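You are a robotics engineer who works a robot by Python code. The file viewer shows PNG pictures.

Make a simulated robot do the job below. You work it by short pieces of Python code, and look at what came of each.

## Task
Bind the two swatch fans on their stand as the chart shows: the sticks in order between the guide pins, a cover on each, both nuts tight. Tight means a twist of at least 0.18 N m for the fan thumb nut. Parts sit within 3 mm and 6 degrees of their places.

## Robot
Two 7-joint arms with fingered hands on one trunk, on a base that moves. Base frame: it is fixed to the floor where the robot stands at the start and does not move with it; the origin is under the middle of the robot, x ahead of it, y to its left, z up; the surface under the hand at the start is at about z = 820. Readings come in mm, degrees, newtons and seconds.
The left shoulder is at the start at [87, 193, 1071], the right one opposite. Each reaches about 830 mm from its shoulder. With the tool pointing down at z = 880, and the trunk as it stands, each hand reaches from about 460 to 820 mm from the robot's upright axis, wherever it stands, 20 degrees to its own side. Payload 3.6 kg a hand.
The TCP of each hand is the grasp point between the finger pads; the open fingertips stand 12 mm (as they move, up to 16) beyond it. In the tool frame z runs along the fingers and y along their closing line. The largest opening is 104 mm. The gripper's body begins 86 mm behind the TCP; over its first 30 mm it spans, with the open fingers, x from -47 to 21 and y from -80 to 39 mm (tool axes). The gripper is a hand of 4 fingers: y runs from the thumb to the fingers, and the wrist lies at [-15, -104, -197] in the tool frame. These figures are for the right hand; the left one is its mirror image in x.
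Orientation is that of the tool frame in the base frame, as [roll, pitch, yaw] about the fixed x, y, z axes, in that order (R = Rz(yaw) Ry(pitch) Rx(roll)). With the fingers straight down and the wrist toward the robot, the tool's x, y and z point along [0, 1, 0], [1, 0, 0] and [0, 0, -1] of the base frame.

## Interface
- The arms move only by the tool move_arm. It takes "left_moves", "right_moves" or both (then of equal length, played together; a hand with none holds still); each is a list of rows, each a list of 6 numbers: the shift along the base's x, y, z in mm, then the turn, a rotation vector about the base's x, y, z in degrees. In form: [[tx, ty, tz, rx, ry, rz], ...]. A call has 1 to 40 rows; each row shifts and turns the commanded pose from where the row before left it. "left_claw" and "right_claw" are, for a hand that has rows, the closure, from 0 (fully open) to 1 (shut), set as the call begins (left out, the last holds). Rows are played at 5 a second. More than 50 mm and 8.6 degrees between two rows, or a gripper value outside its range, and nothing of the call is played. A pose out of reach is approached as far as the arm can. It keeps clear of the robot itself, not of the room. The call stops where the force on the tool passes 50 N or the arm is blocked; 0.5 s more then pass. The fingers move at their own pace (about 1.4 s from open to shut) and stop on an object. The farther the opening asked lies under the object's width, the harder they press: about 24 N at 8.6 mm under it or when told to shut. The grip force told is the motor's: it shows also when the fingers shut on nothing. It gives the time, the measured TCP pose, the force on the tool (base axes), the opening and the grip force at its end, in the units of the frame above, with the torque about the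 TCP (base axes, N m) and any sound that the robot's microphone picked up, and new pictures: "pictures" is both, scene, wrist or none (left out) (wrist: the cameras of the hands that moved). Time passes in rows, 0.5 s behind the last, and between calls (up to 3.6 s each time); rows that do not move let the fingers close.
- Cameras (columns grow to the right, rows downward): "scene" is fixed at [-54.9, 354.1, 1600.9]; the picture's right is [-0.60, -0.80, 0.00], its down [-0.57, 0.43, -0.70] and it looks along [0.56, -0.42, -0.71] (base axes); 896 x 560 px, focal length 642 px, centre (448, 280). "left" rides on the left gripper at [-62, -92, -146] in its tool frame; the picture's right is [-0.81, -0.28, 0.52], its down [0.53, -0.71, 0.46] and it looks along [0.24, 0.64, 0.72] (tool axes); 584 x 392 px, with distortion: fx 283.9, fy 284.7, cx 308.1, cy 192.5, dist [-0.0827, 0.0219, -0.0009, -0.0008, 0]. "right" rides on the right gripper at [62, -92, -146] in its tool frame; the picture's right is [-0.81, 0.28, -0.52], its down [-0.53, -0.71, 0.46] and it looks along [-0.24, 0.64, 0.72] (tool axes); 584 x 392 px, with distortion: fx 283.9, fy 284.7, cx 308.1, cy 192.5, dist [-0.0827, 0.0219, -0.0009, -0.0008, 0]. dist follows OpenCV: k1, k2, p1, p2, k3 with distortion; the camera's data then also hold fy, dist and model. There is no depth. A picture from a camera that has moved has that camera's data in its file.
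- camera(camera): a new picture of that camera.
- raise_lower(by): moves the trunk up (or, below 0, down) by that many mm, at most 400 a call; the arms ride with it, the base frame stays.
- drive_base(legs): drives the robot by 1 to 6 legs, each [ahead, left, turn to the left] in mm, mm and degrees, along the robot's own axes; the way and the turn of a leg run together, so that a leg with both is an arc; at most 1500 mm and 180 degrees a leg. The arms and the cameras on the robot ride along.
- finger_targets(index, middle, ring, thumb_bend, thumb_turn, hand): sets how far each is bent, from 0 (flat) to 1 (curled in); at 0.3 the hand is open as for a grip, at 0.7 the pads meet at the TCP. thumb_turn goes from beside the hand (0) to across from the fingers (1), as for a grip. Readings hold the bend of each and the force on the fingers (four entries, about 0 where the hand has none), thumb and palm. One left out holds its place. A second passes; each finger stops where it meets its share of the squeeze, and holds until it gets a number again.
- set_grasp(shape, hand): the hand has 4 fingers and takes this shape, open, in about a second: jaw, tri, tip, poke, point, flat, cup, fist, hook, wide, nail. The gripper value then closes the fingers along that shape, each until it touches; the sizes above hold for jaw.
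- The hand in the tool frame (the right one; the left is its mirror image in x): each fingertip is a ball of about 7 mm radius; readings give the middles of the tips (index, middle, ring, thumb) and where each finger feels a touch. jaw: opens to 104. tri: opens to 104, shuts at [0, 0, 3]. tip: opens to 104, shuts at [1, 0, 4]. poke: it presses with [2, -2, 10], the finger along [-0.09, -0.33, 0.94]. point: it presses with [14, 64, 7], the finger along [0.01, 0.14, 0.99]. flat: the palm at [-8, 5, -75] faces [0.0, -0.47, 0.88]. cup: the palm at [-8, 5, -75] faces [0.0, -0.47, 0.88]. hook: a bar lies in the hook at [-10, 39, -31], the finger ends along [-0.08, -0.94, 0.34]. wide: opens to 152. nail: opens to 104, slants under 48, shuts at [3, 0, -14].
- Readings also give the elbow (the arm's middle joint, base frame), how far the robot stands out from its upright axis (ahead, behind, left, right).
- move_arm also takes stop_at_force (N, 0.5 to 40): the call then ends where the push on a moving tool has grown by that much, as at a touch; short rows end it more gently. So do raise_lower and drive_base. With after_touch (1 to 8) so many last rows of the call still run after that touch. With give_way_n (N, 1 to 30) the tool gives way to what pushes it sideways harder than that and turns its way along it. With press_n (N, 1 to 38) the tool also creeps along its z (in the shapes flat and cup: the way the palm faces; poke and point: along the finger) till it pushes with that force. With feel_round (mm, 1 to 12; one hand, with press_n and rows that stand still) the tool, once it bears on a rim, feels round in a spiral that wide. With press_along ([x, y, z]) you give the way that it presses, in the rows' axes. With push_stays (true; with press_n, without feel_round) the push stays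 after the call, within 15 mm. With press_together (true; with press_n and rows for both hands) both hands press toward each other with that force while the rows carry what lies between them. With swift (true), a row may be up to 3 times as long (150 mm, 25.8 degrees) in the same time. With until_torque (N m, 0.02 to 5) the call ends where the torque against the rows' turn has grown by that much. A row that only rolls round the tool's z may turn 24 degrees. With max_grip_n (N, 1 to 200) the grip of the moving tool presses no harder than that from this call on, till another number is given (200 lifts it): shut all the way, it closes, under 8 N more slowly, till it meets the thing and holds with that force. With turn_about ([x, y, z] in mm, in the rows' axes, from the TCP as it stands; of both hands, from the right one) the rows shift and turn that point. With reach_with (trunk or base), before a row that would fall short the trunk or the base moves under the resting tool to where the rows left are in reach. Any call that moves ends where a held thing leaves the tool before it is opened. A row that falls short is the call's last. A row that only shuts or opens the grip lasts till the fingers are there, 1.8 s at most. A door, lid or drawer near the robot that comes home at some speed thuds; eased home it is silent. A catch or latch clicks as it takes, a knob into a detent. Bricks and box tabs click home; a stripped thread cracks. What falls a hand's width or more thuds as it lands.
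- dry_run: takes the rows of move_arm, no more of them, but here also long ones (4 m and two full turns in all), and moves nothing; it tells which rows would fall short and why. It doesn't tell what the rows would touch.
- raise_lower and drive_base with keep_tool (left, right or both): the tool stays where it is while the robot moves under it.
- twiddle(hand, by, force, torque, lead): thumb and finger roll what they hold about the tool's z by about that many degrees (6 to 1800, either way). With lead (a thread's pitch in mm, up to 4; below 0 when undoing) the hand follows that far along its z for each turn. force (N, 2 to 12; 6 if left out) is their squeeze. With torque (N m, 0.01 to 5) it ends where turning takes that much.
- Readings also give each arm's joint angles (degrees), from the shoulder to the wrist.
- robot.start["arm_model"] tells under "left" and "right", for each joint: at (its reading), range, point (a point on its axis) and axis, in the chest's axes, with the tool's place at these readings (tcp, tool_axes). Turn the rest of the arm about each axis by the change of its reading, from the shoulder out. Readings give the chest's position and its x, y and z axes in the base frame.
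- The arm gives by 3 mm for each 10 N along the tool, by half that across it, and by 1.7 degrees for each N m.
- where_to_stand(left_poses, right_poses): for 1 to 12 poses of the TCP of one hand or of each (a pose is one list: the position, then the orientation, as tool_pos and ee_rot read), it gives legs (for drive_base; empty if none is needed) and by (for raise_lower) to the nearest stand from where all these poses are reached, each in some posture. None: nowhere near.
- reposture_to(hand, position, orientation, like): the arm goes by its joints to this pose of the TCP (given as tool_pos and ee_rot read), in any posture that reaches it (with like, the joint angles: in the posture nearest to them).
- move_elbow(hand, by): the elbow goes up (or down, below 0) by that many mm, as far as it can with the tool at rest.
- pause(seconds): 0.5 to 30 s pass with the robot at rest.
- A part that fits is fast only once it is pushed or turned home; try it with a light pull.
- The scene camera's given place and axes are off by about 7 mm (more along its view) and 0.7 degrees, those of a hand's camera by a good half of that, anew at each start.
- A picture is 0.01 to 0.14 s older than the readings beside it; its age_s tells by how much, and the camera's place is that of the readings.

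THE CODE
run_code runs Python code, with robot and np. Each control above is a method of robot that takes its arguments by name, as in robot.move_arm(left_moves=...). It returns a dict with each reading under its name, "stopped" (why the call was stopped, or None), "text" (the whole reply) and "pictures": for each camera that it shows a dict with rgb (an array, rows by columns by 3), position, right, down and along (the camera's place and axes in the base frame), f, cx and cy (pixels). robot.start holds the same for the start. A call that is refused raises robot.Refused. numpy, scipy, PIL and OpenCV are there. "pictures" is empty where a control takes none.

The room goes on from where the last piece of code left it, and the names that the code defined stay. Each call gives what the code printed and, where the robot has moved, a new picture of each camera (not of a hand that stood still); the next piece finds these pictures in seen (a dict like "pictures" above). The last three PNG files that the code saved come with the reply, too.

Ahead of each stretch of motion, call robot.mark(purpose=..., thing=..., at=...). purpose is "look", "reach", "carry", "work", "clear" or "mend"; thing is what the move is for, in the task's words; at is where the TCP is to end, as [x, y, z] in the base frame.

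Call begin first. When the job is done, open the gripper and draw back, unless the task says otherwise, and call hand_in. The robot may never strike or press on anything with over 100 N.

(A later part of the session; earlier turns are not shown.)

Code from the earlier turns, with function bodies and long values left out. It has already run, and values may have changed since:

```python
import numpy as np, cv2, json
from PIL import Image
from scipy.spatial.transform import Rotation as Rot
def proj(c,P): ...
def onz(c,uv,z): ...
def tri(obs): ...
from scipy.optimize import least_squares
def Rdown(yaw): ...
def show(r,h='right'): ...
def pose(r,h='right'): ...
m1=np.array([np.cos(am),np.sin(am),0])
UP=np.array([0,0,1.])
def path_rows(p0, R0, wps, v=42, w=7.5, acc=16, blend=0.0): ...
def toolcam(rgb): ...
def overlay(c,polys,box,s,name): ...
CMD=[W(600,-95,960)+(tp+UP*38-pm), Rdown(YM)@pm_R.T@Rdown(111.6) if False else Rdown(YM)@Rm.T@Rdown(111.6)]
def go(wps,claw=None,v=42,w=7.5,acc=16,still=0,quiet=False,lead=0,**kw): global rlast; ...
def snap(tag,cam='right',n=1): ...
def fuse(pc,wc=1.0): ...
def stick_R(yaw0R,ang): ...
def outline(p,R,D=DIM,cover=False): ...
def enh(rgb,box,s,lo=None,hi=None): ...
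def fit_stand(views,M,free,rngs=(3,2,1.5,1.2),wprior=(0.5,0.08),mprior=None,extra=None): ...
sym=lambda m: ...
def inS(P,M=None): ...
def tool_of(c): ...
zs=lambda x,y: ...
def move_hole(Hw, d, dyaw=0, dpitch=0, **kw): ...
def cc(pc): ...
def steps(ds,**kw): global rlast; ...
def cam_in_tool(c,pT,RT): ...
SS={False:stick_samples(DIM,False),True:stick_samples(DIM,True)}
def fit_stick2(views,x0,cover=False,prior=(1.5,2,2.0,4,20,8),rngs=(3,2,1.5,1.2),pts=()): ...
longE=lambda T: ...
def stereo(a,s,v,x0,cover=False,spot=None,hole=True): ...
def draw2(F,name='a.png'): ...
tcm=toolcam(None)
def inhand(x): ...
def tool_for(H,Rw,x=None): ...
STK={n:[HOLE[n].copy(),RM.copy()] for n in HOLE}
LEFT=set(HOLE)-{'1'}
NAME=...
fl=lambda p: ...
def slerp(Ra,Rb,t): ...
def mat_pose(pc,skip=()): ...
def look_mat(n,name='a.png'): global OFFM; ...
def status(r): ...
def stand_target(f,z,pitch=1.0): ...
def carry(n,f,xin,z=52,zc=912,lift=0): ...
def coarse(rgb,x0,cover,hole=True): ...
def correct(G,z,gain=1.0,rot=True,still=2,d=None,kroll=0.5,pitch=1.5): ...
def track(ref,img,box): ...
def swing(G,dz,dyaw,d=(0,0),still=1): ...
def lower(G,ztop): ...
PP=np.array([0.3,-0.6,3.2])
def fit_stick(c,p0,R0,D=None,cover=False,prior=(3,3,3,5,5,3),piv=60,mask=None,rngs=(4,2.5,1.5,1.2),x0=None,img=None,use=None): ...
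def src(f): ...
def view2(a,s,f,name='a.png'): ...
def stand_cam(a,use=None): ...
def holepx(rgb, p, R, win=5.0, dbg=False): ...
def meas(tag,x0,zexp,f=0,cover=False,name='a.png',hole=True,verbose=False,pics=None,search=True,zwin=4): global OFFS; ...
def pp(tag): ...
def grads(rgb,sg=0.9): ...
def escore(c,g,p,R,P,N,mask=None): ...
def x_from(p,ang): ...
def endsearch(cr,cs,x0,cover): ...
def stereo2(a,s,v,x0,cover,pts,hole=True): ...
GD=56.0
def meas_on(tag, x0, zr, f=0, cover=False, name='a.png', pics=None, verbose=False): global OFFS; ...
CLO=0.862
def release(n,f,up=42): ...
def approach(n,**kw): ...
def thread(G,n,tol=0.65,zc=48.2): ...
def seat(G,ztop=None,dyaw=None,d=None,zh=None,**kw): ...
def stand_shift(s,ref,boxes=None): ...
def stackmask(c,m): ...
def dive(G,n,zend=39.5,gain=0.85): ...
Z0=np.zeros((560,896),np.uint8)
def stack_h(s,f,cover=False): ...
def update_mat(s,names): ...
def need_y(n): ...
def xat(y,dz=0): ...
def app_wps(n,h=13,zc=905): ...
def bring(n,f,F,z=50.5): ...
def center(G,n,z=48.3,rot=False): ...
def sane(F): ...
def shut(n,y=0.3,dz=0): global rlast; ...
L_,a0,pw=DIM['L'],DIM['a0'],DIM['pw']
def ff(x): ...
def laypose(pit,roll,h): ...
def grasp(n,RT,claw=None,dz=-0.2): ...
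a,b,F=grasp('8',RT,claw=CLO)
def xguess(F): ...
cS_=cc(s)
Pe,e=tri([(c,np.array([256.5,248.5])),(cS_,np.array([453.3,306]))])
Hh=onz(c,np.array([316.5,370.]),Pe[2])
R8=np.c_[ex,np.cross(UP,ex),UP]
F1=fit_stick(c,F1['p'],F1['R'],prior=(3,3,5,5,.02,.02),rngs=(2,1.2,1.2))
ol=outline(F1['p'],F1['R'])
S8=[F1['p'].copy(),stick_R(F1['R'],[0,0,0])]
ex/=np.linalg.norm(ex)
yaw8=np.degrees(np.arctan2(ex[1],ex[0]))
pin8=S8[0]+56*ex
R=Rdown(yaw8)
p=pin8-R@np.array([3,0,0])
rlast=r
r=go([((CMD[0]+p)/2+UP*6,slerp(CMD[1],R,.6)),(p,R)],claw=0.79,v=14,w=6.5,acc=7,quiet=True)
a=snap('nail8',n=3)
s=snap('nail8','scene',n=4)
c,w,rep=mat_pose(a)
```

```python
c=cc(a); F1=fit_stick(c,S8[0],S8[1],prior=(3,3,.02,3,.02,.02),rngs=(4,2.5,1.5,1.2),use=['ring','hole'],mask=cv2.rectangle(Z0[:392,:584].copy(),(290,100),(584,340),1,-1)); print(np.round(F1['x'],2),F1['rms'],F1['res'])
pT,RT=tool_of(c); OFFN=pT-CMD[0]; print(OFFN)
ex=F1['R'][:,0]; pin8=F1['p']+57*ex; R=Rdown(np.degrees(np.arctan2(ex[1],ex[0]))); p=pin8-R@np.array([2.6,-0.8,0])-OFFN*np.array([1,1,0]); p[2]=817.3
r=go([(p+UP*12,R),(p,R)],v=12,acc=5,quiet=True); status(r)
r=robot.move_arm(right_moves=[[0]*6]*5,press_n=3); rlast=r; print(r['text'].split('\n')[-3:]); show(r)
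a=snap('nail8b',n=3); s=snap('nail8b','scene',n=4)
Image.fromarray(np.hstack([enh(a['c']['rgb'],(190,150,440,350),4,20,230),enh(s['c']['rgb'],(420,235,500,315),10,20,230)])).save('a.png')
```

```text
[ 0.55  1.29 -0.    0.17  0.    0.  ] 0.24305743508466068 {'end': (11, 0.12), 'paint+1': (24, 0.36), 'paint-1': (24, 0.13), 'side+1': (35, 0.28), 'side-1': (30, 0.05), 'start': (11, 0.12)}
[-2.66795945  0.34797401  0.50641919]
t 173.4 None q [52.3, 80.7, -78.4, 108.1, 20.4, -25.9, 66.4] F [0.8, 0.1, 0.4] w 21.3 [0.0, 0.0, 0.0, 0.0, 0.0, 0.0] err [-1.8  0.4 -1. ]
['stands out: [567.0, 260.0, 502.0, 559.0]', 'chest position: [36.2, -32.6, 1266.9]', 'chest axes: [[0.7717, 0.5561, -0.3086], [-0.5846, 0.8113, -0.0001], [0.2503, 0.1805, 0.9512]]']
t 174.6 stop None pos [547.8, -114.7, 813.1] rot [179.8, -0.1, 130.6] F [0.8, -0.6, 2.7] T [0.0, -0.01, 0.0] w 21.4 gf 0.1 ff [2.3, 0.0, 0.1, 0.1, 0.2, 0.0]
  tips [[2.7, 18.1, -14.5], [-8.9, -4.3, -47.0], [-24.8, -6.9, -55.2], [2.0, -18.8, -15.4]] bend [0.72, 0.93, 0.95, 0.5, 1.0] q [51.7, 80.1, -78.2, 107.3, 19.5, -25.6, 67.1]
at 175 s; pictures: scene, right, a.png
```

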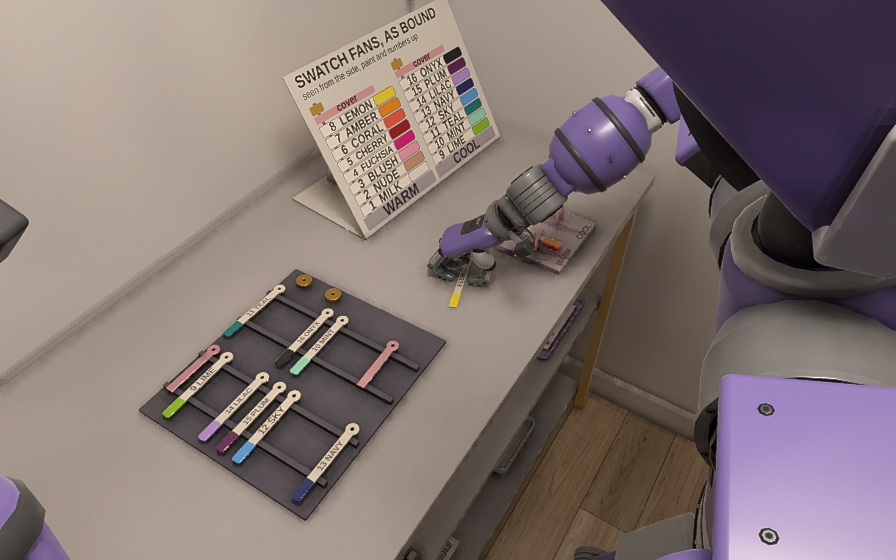

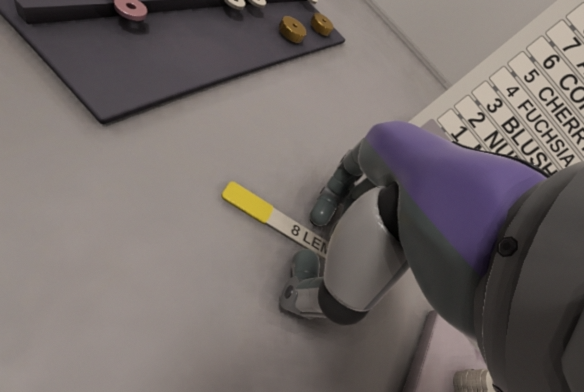

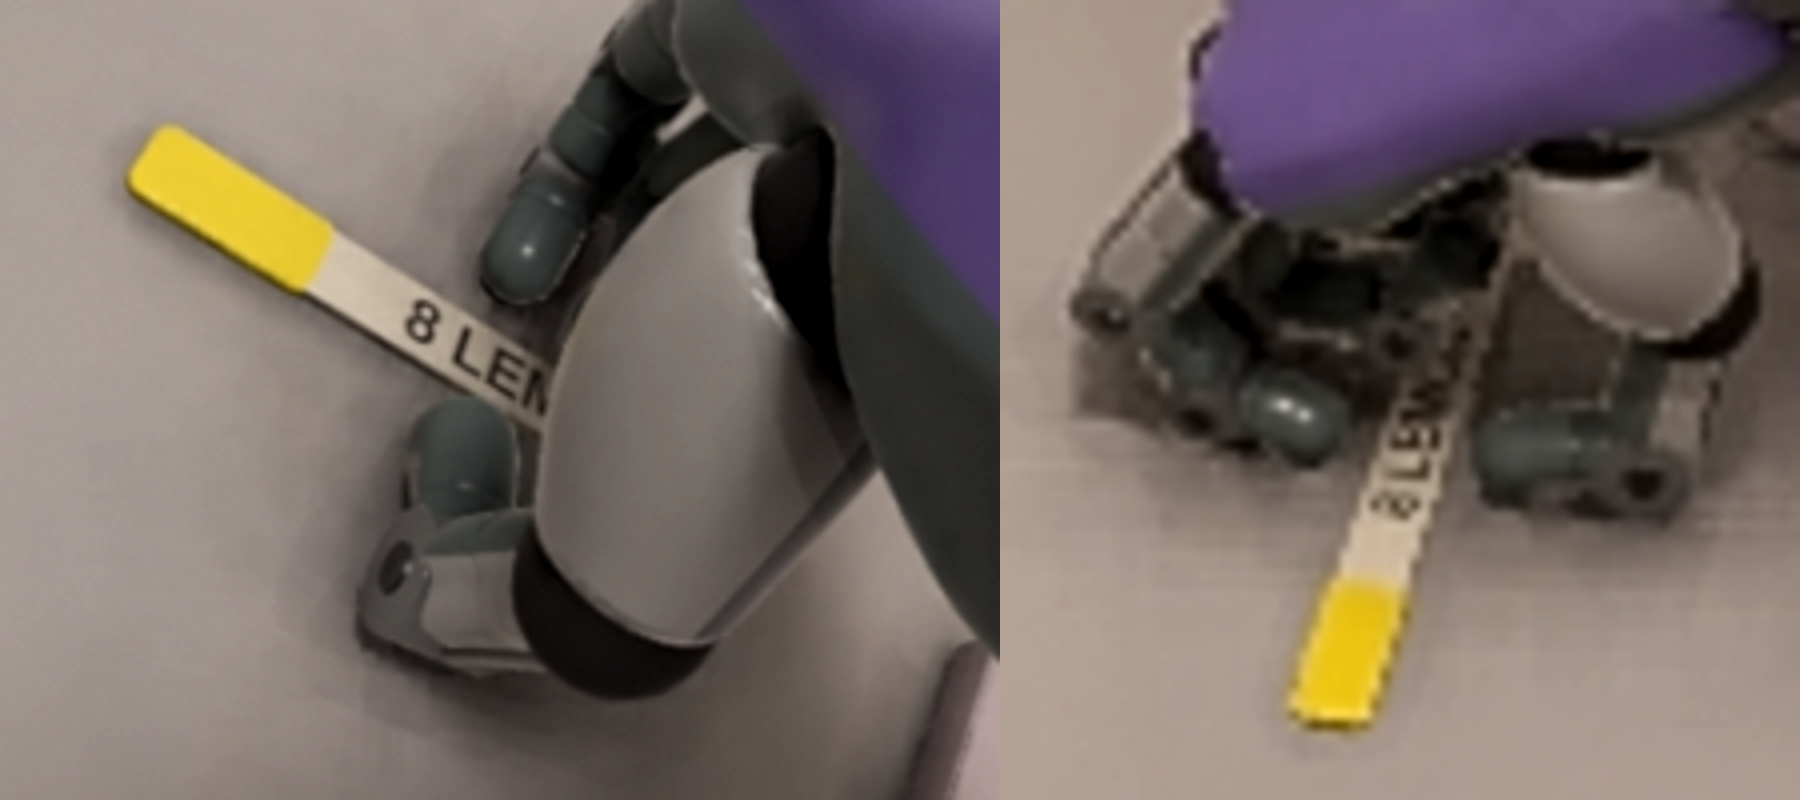

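```python
r=robot.move_arm(right_moves=[[0]*6]*6,right_claw=1.0,max_grip_n=5,press_n=3); rlast=r; show(r); print(r.get('right_touch'))
a=snap('nail8c',n=3); s=snap('nail8c','scene',n=4)
Image.fromarray(np.hstack([enh(a['c']['rgb'],(190,150,440,350),4,20,230),enh(s['c']['rgb'],(420,235,500,315),10,20,230)])).save('a.png')
```

```text
t 176.3 stop None pos [548.0, -114.6, 813.0] rot [179.8, -0.1, 130.6] F [0.3, -0.4, 3.0] T [0.0, -0.02, 0.0] w 8.0 gf 5.1 ff [6.2, 0.0, 0.1, 0.1, 3.9, 0.0]
  tips [[3.9, 9.5, -13.7], [-9.0, -3.4, -53.0], [-25.4, -6.5, -61.5], [2.6, -13.3, -15.4]] bend [0.75, 0.97, 0.99, 0.5, 1.0] q [51.8, 80.1, -78.2, 107.3, 19.6, -25.6, 67.0]
[[3.1, 7.6, -7.5], None, None, [0.9, -7.7, -9.0]]
at 176 s; pictures: scene, right, a.png
```

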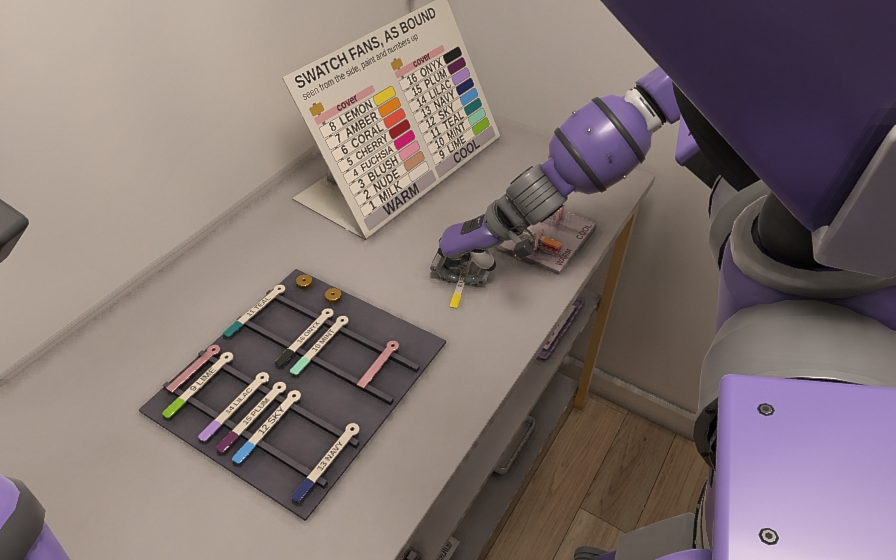

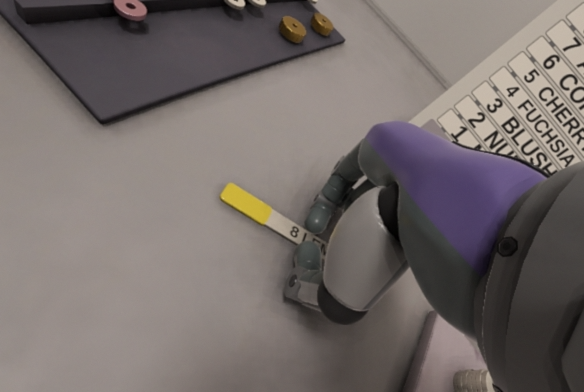

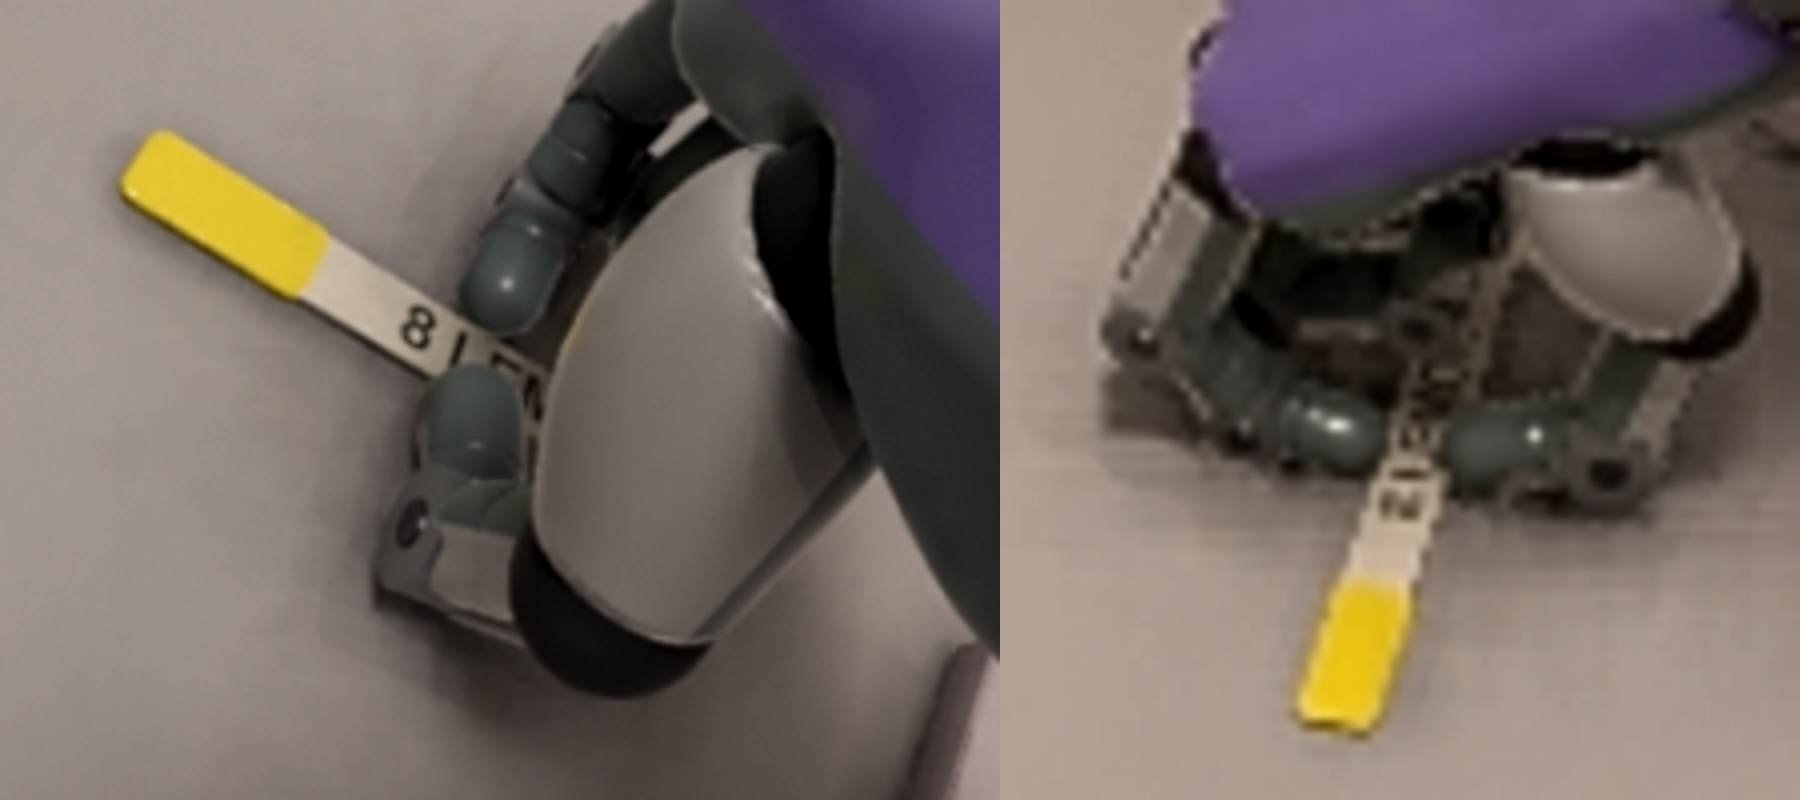

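```python
CMD[0]=pose(rlast)[0]+np.array([1.0,-0.3,0]); 
rows=[[0,0,4.,0,0,0]]+[[0,0,8.,0,0,0]]*4; CMD[0]=CMD[0]+UP*36
r=robot.move_arm(right_moves=rows); rlast=r; show(r); print(r.get('right_touch'),CMD[0])
a=snap('nail8d',n=3); s=snap('nail8d','scene',n=4); fuse(a,0)
pT,RT=tool_of(cc(a)); cr=toolcam(a['c']['rgb']); cs=cam_in_tool(cc(s),pT,RT)
Rn_=np.diag([1.,-1,-1]); x0=x_from(np.array([-54.,0,-10.]),np.array([0.,-7,0])); print(inhand(x0))
V=[dict(c=cr,mask=cv2.rectangle(Z0[:392,:584].copy(),(298,100),(584,340),1,-1),sel=lambda P,T:(P[:,0]>66),wt=lambda P,T:np.ones(len(P))),dict(c=cs,sel=lambda P,T:(P[:,0]>75),wt=lambda P,T:np.ones(len(P))*.5,ef=dict(strong=3,inner=0,rel=.45))]
F=fit_stick2(V,x0,False,prior=(40,40,40,40,40,60),rngs=(5,3,2,1.5,1.2)); print(np.round(F['x'],1),F['p'],np.round(F['R'],3),F['res'])
ol=outline(F['p'],F['R']); Image.fromarray(np.hstack([overlay(cr,ol,(190,150,440,350),4,None),overlay(cs,ol,(420,225,500,305),10,None)])).save('a.png')
```

```text
t 177.7 stop None pos [548.4, -114.5, 848.5] rot [179.9, -0.1, 130.6] F [0.4, -0.9, -0.5] T [-0.03, 0.01, 0.03] w 7.4 gf 5.5 ff [3.4, 0.0, 0.1, 0.0, 3.3, 0.0]
  tips [[3.9, 9.5, -13.7], [-8.5, -3.6, -57.0], [-24.9, -4.5, -63.7], [2.2, -13.8, -15.2]] bend [0.74, 0.99, 1.0, 0.5, 1.0] q [54.7, 84.4, -77.3, 112.7, 26.9, -28.0, 61.6]
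[[0.4, 5.2, -8.1], None, None, [-1.5, -7.6, -8.0]] [ 549.  -114.9  849. ]
(array([-54.,   0., -10.]), array([[ 1., -0., -0.],
       [-0., -1.,  0.],
       [ 0., -0., -1.]]))
[  2.9   0.8  10.1   6.1 -14.3  20.1] [-50.89975138   5.3656384    0.14577965] [[ 0.986 -0.143 -0.082]
 [-0.103 -0.925  0.366]
 [-0.128 -0.352 -0.927]] [{'paint-1': (5, -0.54), 'side+1': (4, 0.57), 'side-1': (10, 0.26), 'start': (11, -0.05)}, {'paint+1': (24, -0.18), 'paint-1': (24, -0.17), 'side+1': (7, -0.64), 'side-1': (7, -0.47)}]
at 178 s; pictures: scene, right, a.png
```

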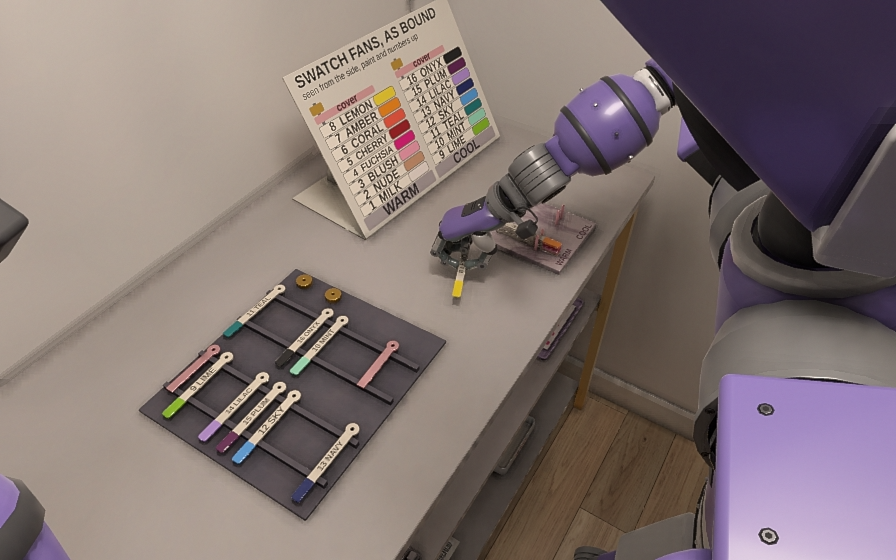

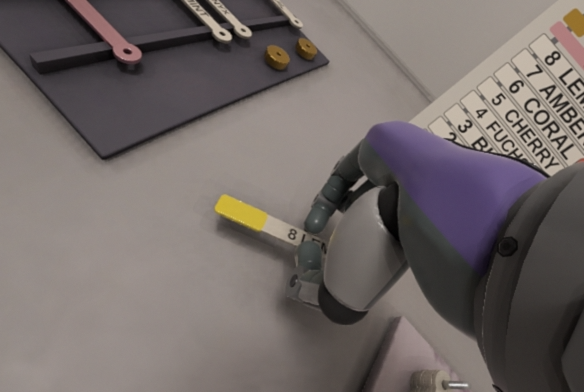

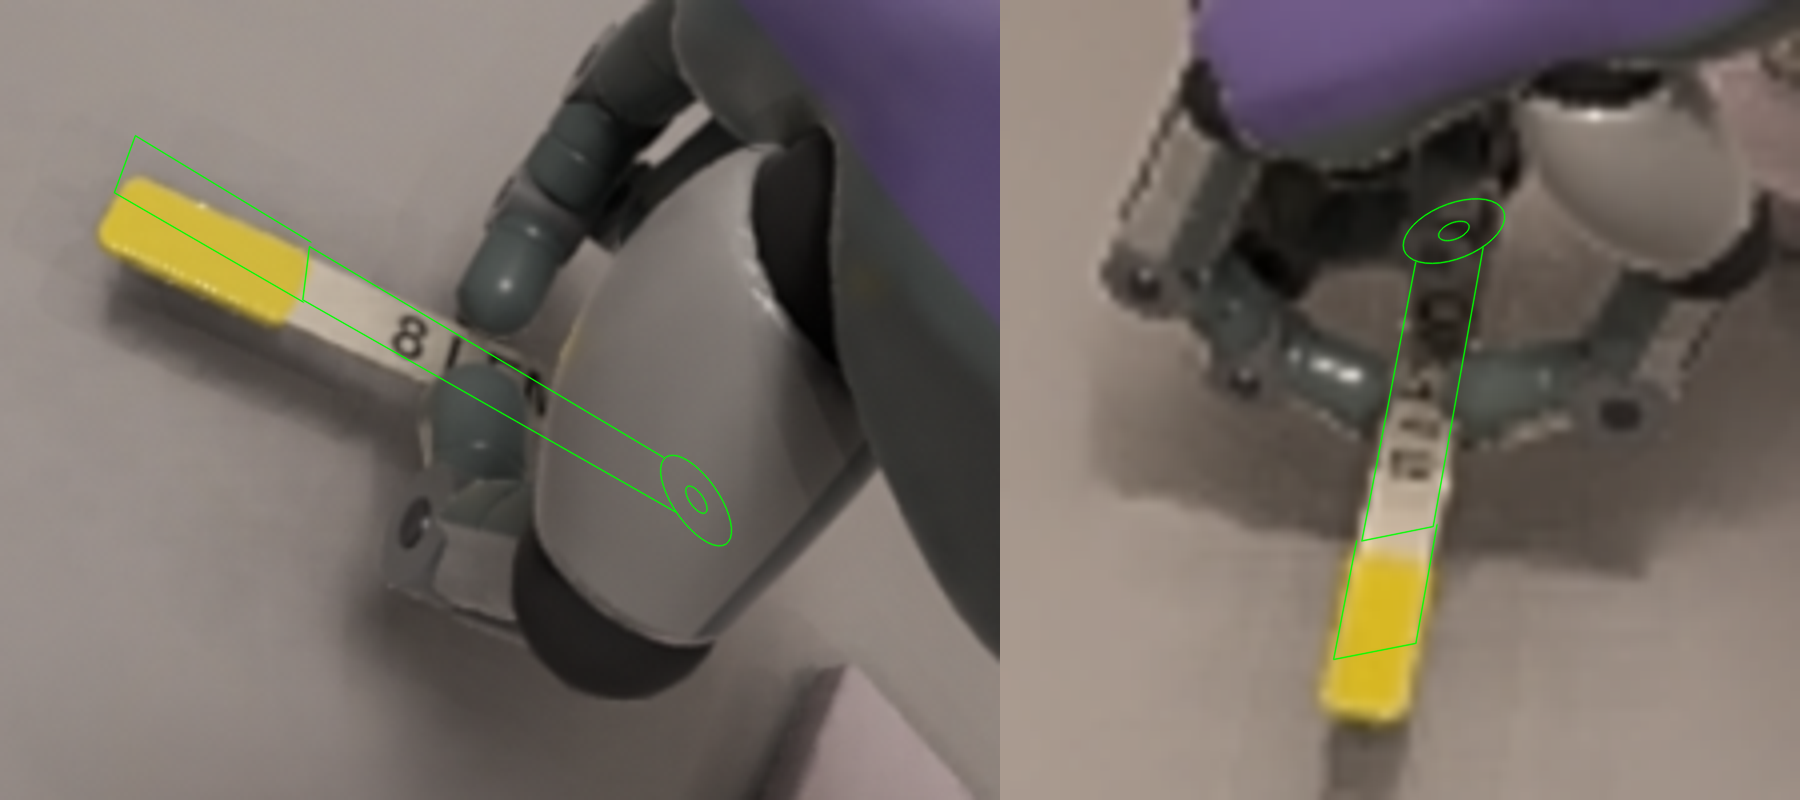

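```python
obs=[(cr,[L_,-pw,.3],(222.5,193.3)),(cr,[L_,pw,.3],(213.6,209.7)),(cr,[a0,-pw,.3],(267.3,212.5)),(cr,[a0,pw,.3],(259.5,231.3)),(cs,[a0,0,.3],(458.5,279.7)),(cs,[L_,0,.3],(456,296.3))]
def ff(x):
    p,R=inhand(x); return np.concatenate([proj(c,p+R@np.array(q))-u for c,q,u in obs]+[(p+57*R[:,0]-np.array([1.5,-1,-10]))/2])
x=least_squares(ff,x0).x; print(np.round(x,1),np.round(ff(x),1))
for vw in V: vw.pop('img',None)
F=fit_stick2(V,x,False,prior=(40,40,40,40,40,60),rngs=(2,1.5,1.2)); print(np.round(F['x'],1),F['p'],F['p']+57*F['R'][:,0],np.round(F['R'],3),F['res'])
Hw=pT+RT@F['p']; Rw=RT@F['R']; print(Hw,Hw+115*Rw[:,0],np.degrees(np.arcsin(Rw[2,:2])))
ol=outline(F['p'],F['R']); Image.fromarray(np.hstack([overlay(cr,ol,(190,150,440,350),4,None),overlay(cs,ol,(420,225,500,305),10,None)])).save('a.png')
```

```text
[ 0.9  0.7 10.7  2.1  4.5 -0.5] [-0.  -0.3 -1.2  0.4  0.8  0.6  0.9 -0.3  0.2  0.4 -0.9 -0.2  1.2 -0.1  0.5]
[ 0.8  0.9 10.8  2.6  3.2  1.7] [-52.28064184   1.26837944 -19.17720251] [ 3.76339316 -1.31010063 -9.10657287] [[ 0.983 -0.04   0.178]
 [-0.045 -0.999  0.027]
 [ 0.177 -0.034 -0.984]] [{'end': (11, -0.06), 'paint+1': (20, 0.01), 'paint-1': (24, 0.03), 'side+1': (16, -0.01), 'side-1': (16, -0.08), 'start': (11, -0.18)}, {'end': (11, -0.6), 'paint+1': (24, -0.05), 'paint-1': (24, 0.25), 'side+1': (7, -0.07), 'side-1': (7, -0.16), 'start': (11, 0.43)}]
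[ 582.80419429 -153.9621126   867.30902765] [505.42368754 -71.28309344 847.27313567] [-10.03356965   1.77892452]
at 178 s; pictures: a.png
```

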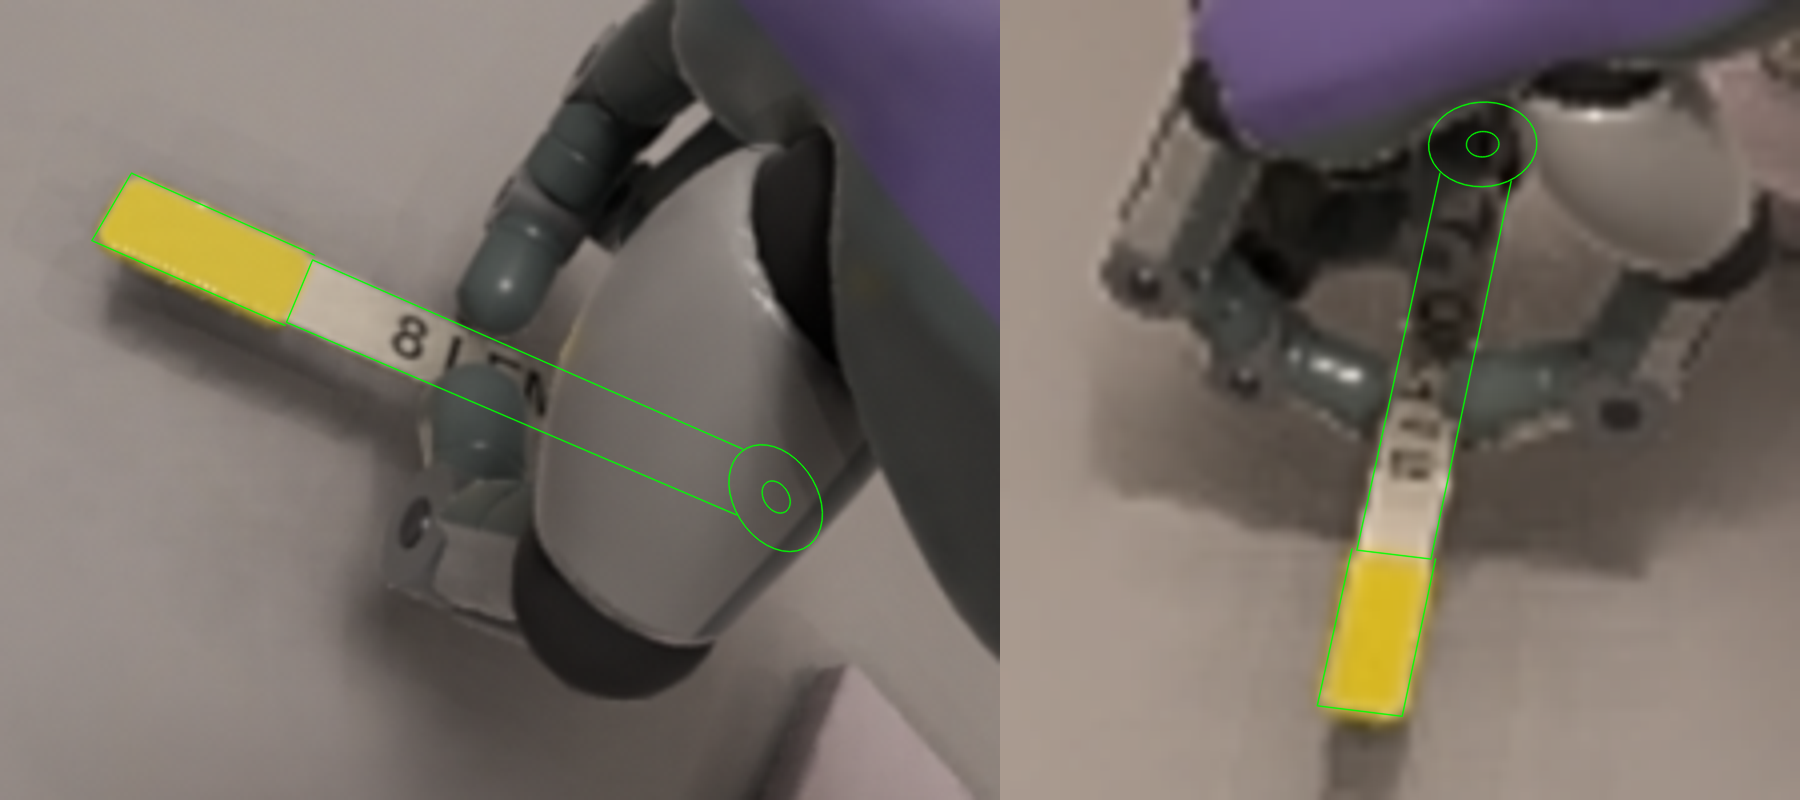

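```python
xs=F['x'].copy()
Rn=STK['10'][1]; Hn=STK['10'][0]-m1*46
(p,R),H,Rw=laypose(3,0,2.5); print(p,Rot.from_matrix(R).as_euler('xyz',degrees=True))
p0,R0=CMD; mid=(p0+p)/2; mid[2]=868; wps=[(p0+(p-p0)*0.15+UP*14,slerp(R0,R,.15)),(mid,slerp(R0,R,.55)),(p0+(p-p0)*np.array([.93,.93,0])+UP*(p[2]+24-p0[2]),R),(p+UP*10,R)]
print(robot.dry_run(right_moves=path_rows(p0,R0,wps,v=28,w=5,acc=8))['text'])
robot.mark(purpose='mend',thing=NAME['8'],at=fl(p))
r=go(wps,v=28,w=5,acc=8,quiet=True); status(r); print(r['right_fingertips'],r.get('right_touch'))
a=snap('lay8',n=3); s=snap('lay8','scene',n=4); fuse(a,0); c,w,rep=mat_pose(a); print(w,rep); pT,RT=tool_of(c)
cs=cam_in_tool(cc(s),pT,RT); cr=toolcam(a['c']['rgb'])
V[0]['c']=cr; V[1]['c']=cs
for vw in V: vw.pop('img',None)
F=fit_stick2(V,xs,False,prior=(40,40,40,40,40,60),rngs=(5,3,2,1.5,1.2)); print(np.round(F['x'],1),F['res'])
ol=outline(F['p'],F['R']); Image.fromarray(np.hstack([overlay(cr,ol,(190,150,440,350),4,None),overlay(cs,ol,(290,300,400,400),8,None)])).save('a.png')
```

```text
[509.28979115 128.12424632 832.66436787] [178.32443858  -7.25482099 110.25147461]
every row is in reach
right fingertips at the last pose, as now bent (base frame): [[516.0, 133.0, 856.0], [509.0, 111.0, 897.0], [513.0, 95.0, 902.0], [496.0, 124.0, 856.0]]
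t 180.7 None q [60.8, 42.9, -72.8, 104.7, 15.2, -69.0, 86.8] F [-0.4, 0.6, -0.2] w 6.6 [3.7, 0.0, 0.0, 0.0, 3.9, 0.0] err [-1.   0.5 -0.7]
[[3.6, 10.2, -14.5], [-8.5, -3.6, -57.0], [-24.9, -4.5, -63.7], [2.4, -13.5, -15.0]] [[-0.6, 3.4, -7.7], None, None, [-1.1, -8.0, -7.1]]
[ 0.43759922 -0.45481494 -0.31431962 -0.04412651 -0.02846179  0.00471944] 3
[ 1.  -0.6  8.7 -1.2  2.4 -7.9] [{'end': (11, -0.07), 'paint+1': (24, -0.1), 'paint-1': (24, -0.05), 'side+1': (16, 0.22), 'side-1': (16, 0.06), 'start': (11, -0.09)}, {'end': (11, -0.22), 'paint+1': (24, -0.13), 'paint-1': (24, -0.11), 'side+1': (7, -0.21), 'side-1': (7, -0.02), 'start': (11, -0.01)}]
at 181 s; pictures: scene, right, a.png
```

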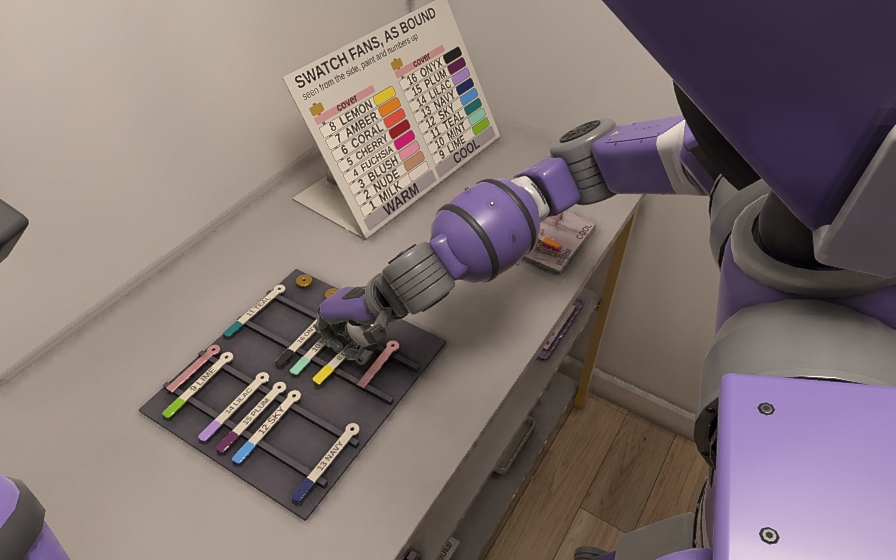

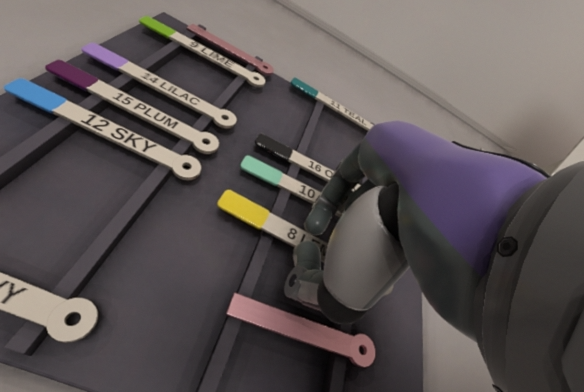

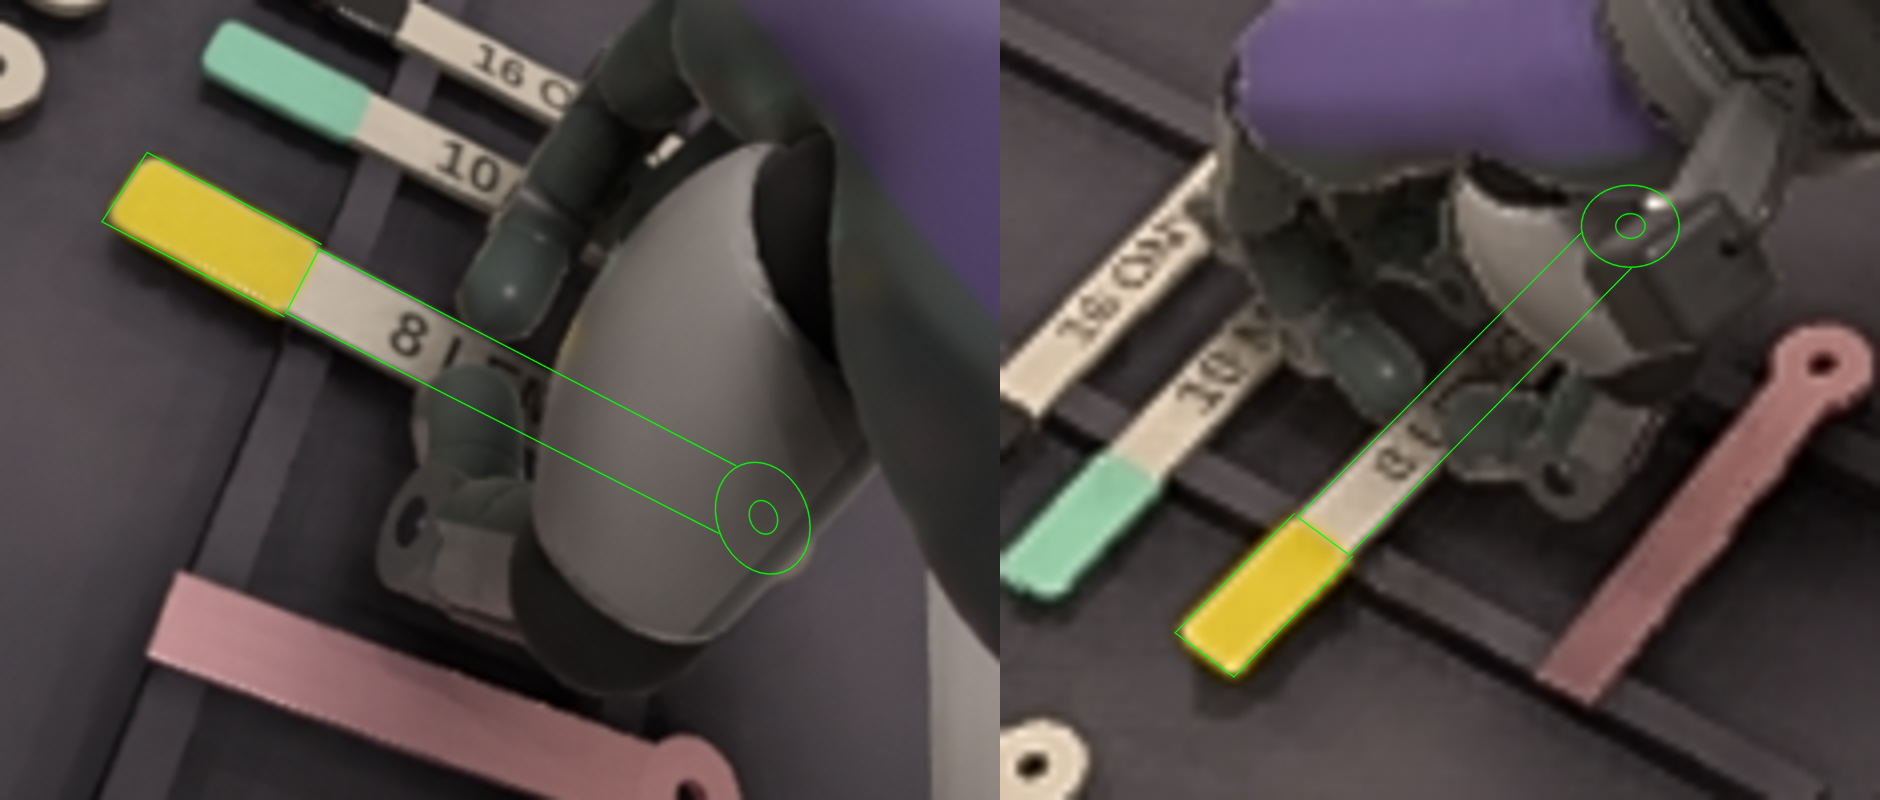

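```python
OFFM=pT-CMD[0]; Hw=pT+RT@F['p']; Rw=RT@F['R']; h78=(Hw+78*Rw[:,0])[2]-838.55; h11=(Hw+11*Rw[:,0])[2]-838.55; print(h78,h11,(pT+RT@np.array([3,10,-7.]))[2]-838.5)
dz=min(h78,h11)-1.8
r=go([(CMD[0]-UP*dz,CMD[1])],v=5,acc=3,quiet=True); status(r)
r=go([(CMD[0]+UP*34,CMD[1])],claw=0.81,lead=3,v=16,acc=7,quiet=True); status(r)
a=snap('laid8',n=3); s=snap('laid8','scene',n=4)
Image.fromarray(np.hstack([enh(a['c']['rgb'],(170,170,420,370),4,20,230),enh(s['c']['rgb'],(290,300,400,400),8,20,230)])).save('a.png')
```

```text
9.666329866491651 12.362102786887021 10.816790387693914
t 181.4 None q [60.2, 42.5, -72.9, 103.6, 14.4, -68.0, 87.0] F [0.1, 0.0, -0.1] w 6.6 [3.8, 0.0, 0.0, 0.1, 3.8, 0.1] err [-1.  -0.2 -0.2]
t 184.2 None q [62.2, 43.9, -70.9, 108.3, 17.6, -72.4, 85.3] F [-0.4, 0.8, -0.3] w 19.8 [0.1, 0.0, 0.0, 0.0, 0.0, 0.0] err [-0.8  1.  -1.2]
at 184 s; pictures: scene, right, a.png
```

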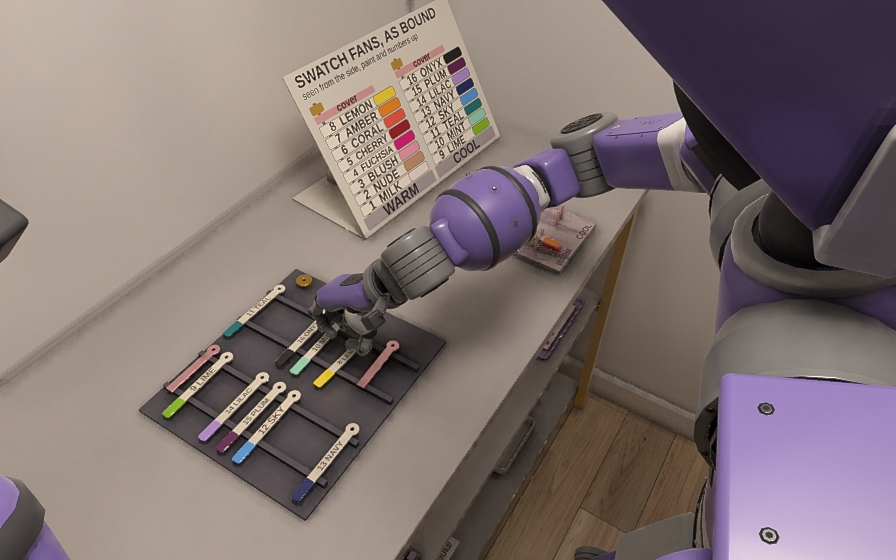

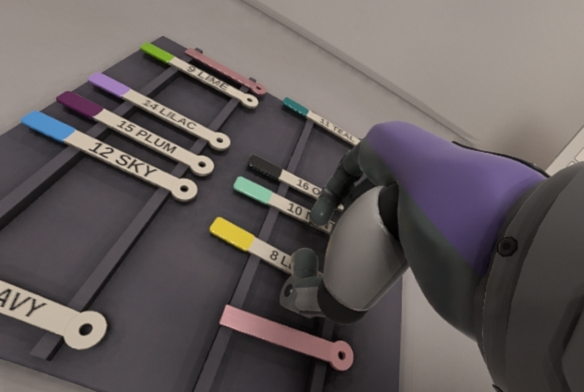

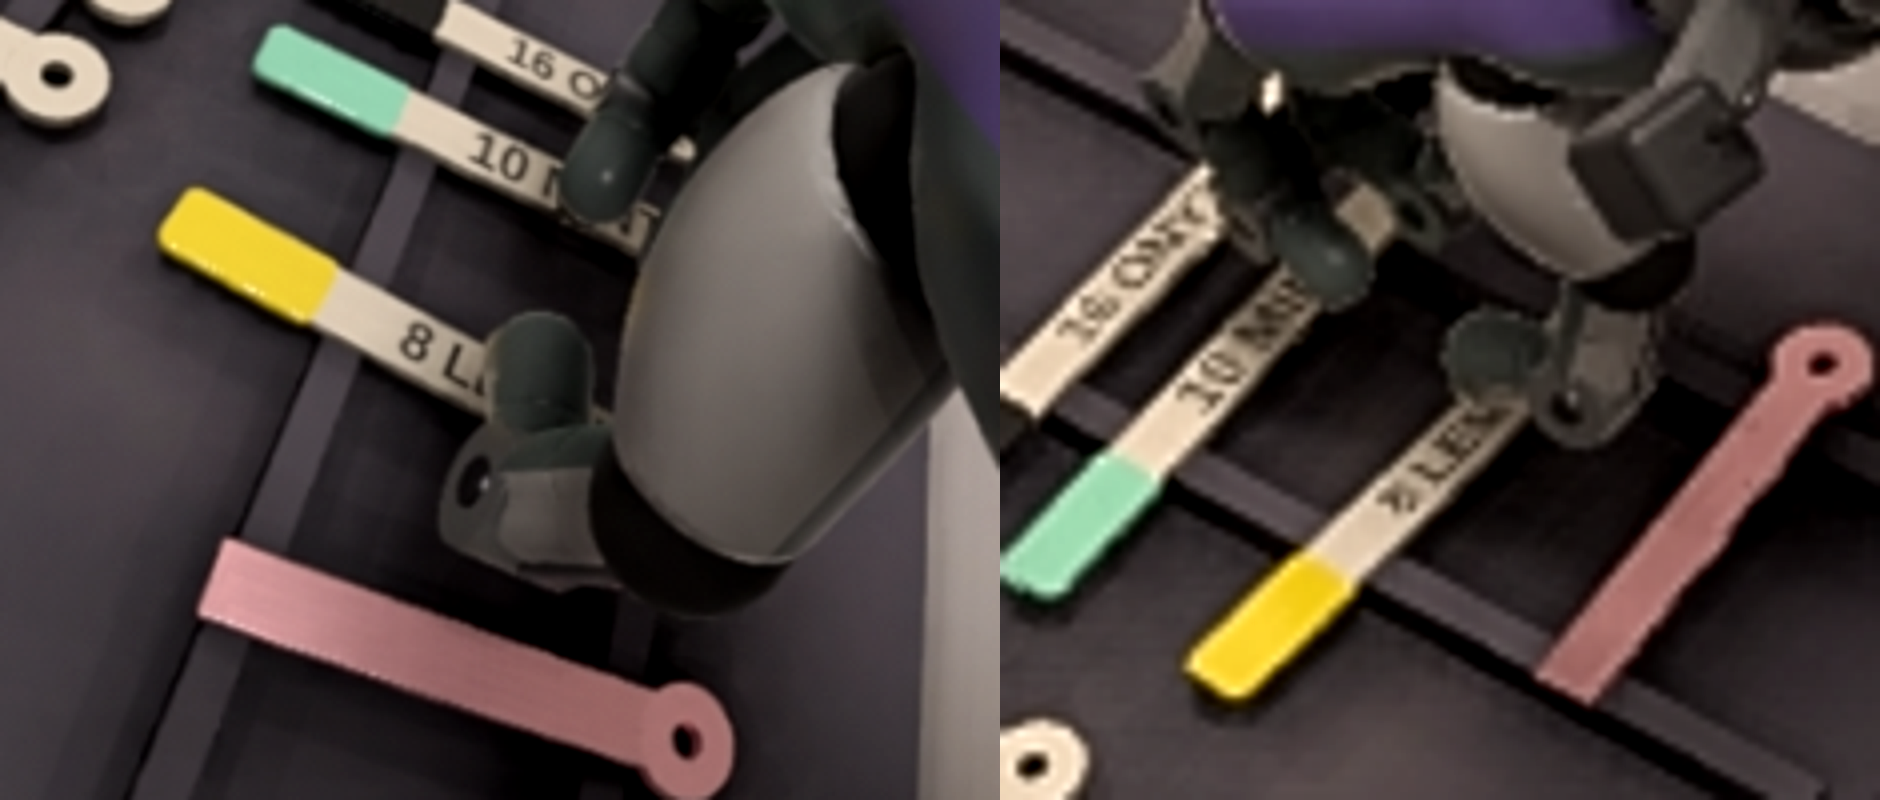

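```python
TH=-3; t_=np.radians(-TH); RT0=np.array([[np.cos(t_),0,np.sin(t_)],[0,-1,0],[np.sin(t_),0,-np.cos(t_)]]); HT0=PP+RT0@np.array([-GD,0,1.7])
XN=np.array([-0.4,-1.5,-0.7,0,0,2.3]); print(HT0,proj(tcm,inhand([-.4,-1.5,-2,0.5,0.5,4])[0]))
fuse(a,0); c,w,rep=mat_pose(a); pT,RT=tool_of(c); OFFM=pT-CMD[0]
def refind(c,Hn,Rn,mask):
    g=grads(c['rgb']); P,N,T=SS[False]; best=None; k=P[:,0]>62
    for dx in np.arange(-5,5.1,1):
      for dy in np.arange(-8,8.1,1):
        for yw in np.arange(-8,8.1,1.):
            R=stick_R(Rn,[yw,0,0]); p=Hn+Rn@np.array([80+dx,dy,0])-R@np.array([80,0,0]); sc=escore(c,g,p,R,P[k],N[k],mask)
            if best is None or sc>best[0]: best=(sc,p,R,dx,dy,yw)
    F=fit_stick(c,best[1],best[2],prior=(1.5,3,.02,3,.02,.02),rngs=(2,1.5,1.2),mask=mask); print(best[3:],np.round(F['x'],2),F['rms']); return F
F=refind(c,Hn,Rn,cv2.rectangle(Z0[:392,:584].copy(),(286,100),(584,340),1,-1)); STK['8']=[F['p'],F['R']]; LEFT.add('8')
p,R=tool_for(*STK['8'],xat(0.5)); p=p-OFFM; robot.mark(purpose='mend',thing=NAME['8'],at=fl(p))
r=robot.set_grasp(shape='tri',hand='right'); rlast=r
p0,R0=CMD
r=go([(p+UP*(p0[2]-p[2]-3),slerp(R0,R,.8)),(p+UP*15,R)],v=4,w=2,acc=3,claw=CLO,quiet=True); status(r)
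F,RT=look_mat('8')
```

```text
[-55.53428282  -0.6         -1.42848376] [368.21395994 282.41351446]
(np.float64(0.0), np.float64(-2.0), np.float64(-3.0)) [-0.34  0.15  0.   -0.61 -0.   -0.  ] 0.321173821163172
t 186.9 None q [62.3, 40.8, -72.3, 105.9, 15.4, -76.5, 85.0] F [0.2, -0.5, -0.1] w 19.7 [0.0, 0.1, 0.0, 0.1, 0.1, 0.0] err [-1.2 -0.1 -1.5]
look 8 w [ 0.01  0.39  0.36  0.05 -0.02 -0.01] 3 stick [-0.02  0.28  0.01 -0.49  0.01 -0.  ] rms 0.31 off [-0.96 -0.06 -1.26]
at 187 s; pictures: scene, right, a.png
```

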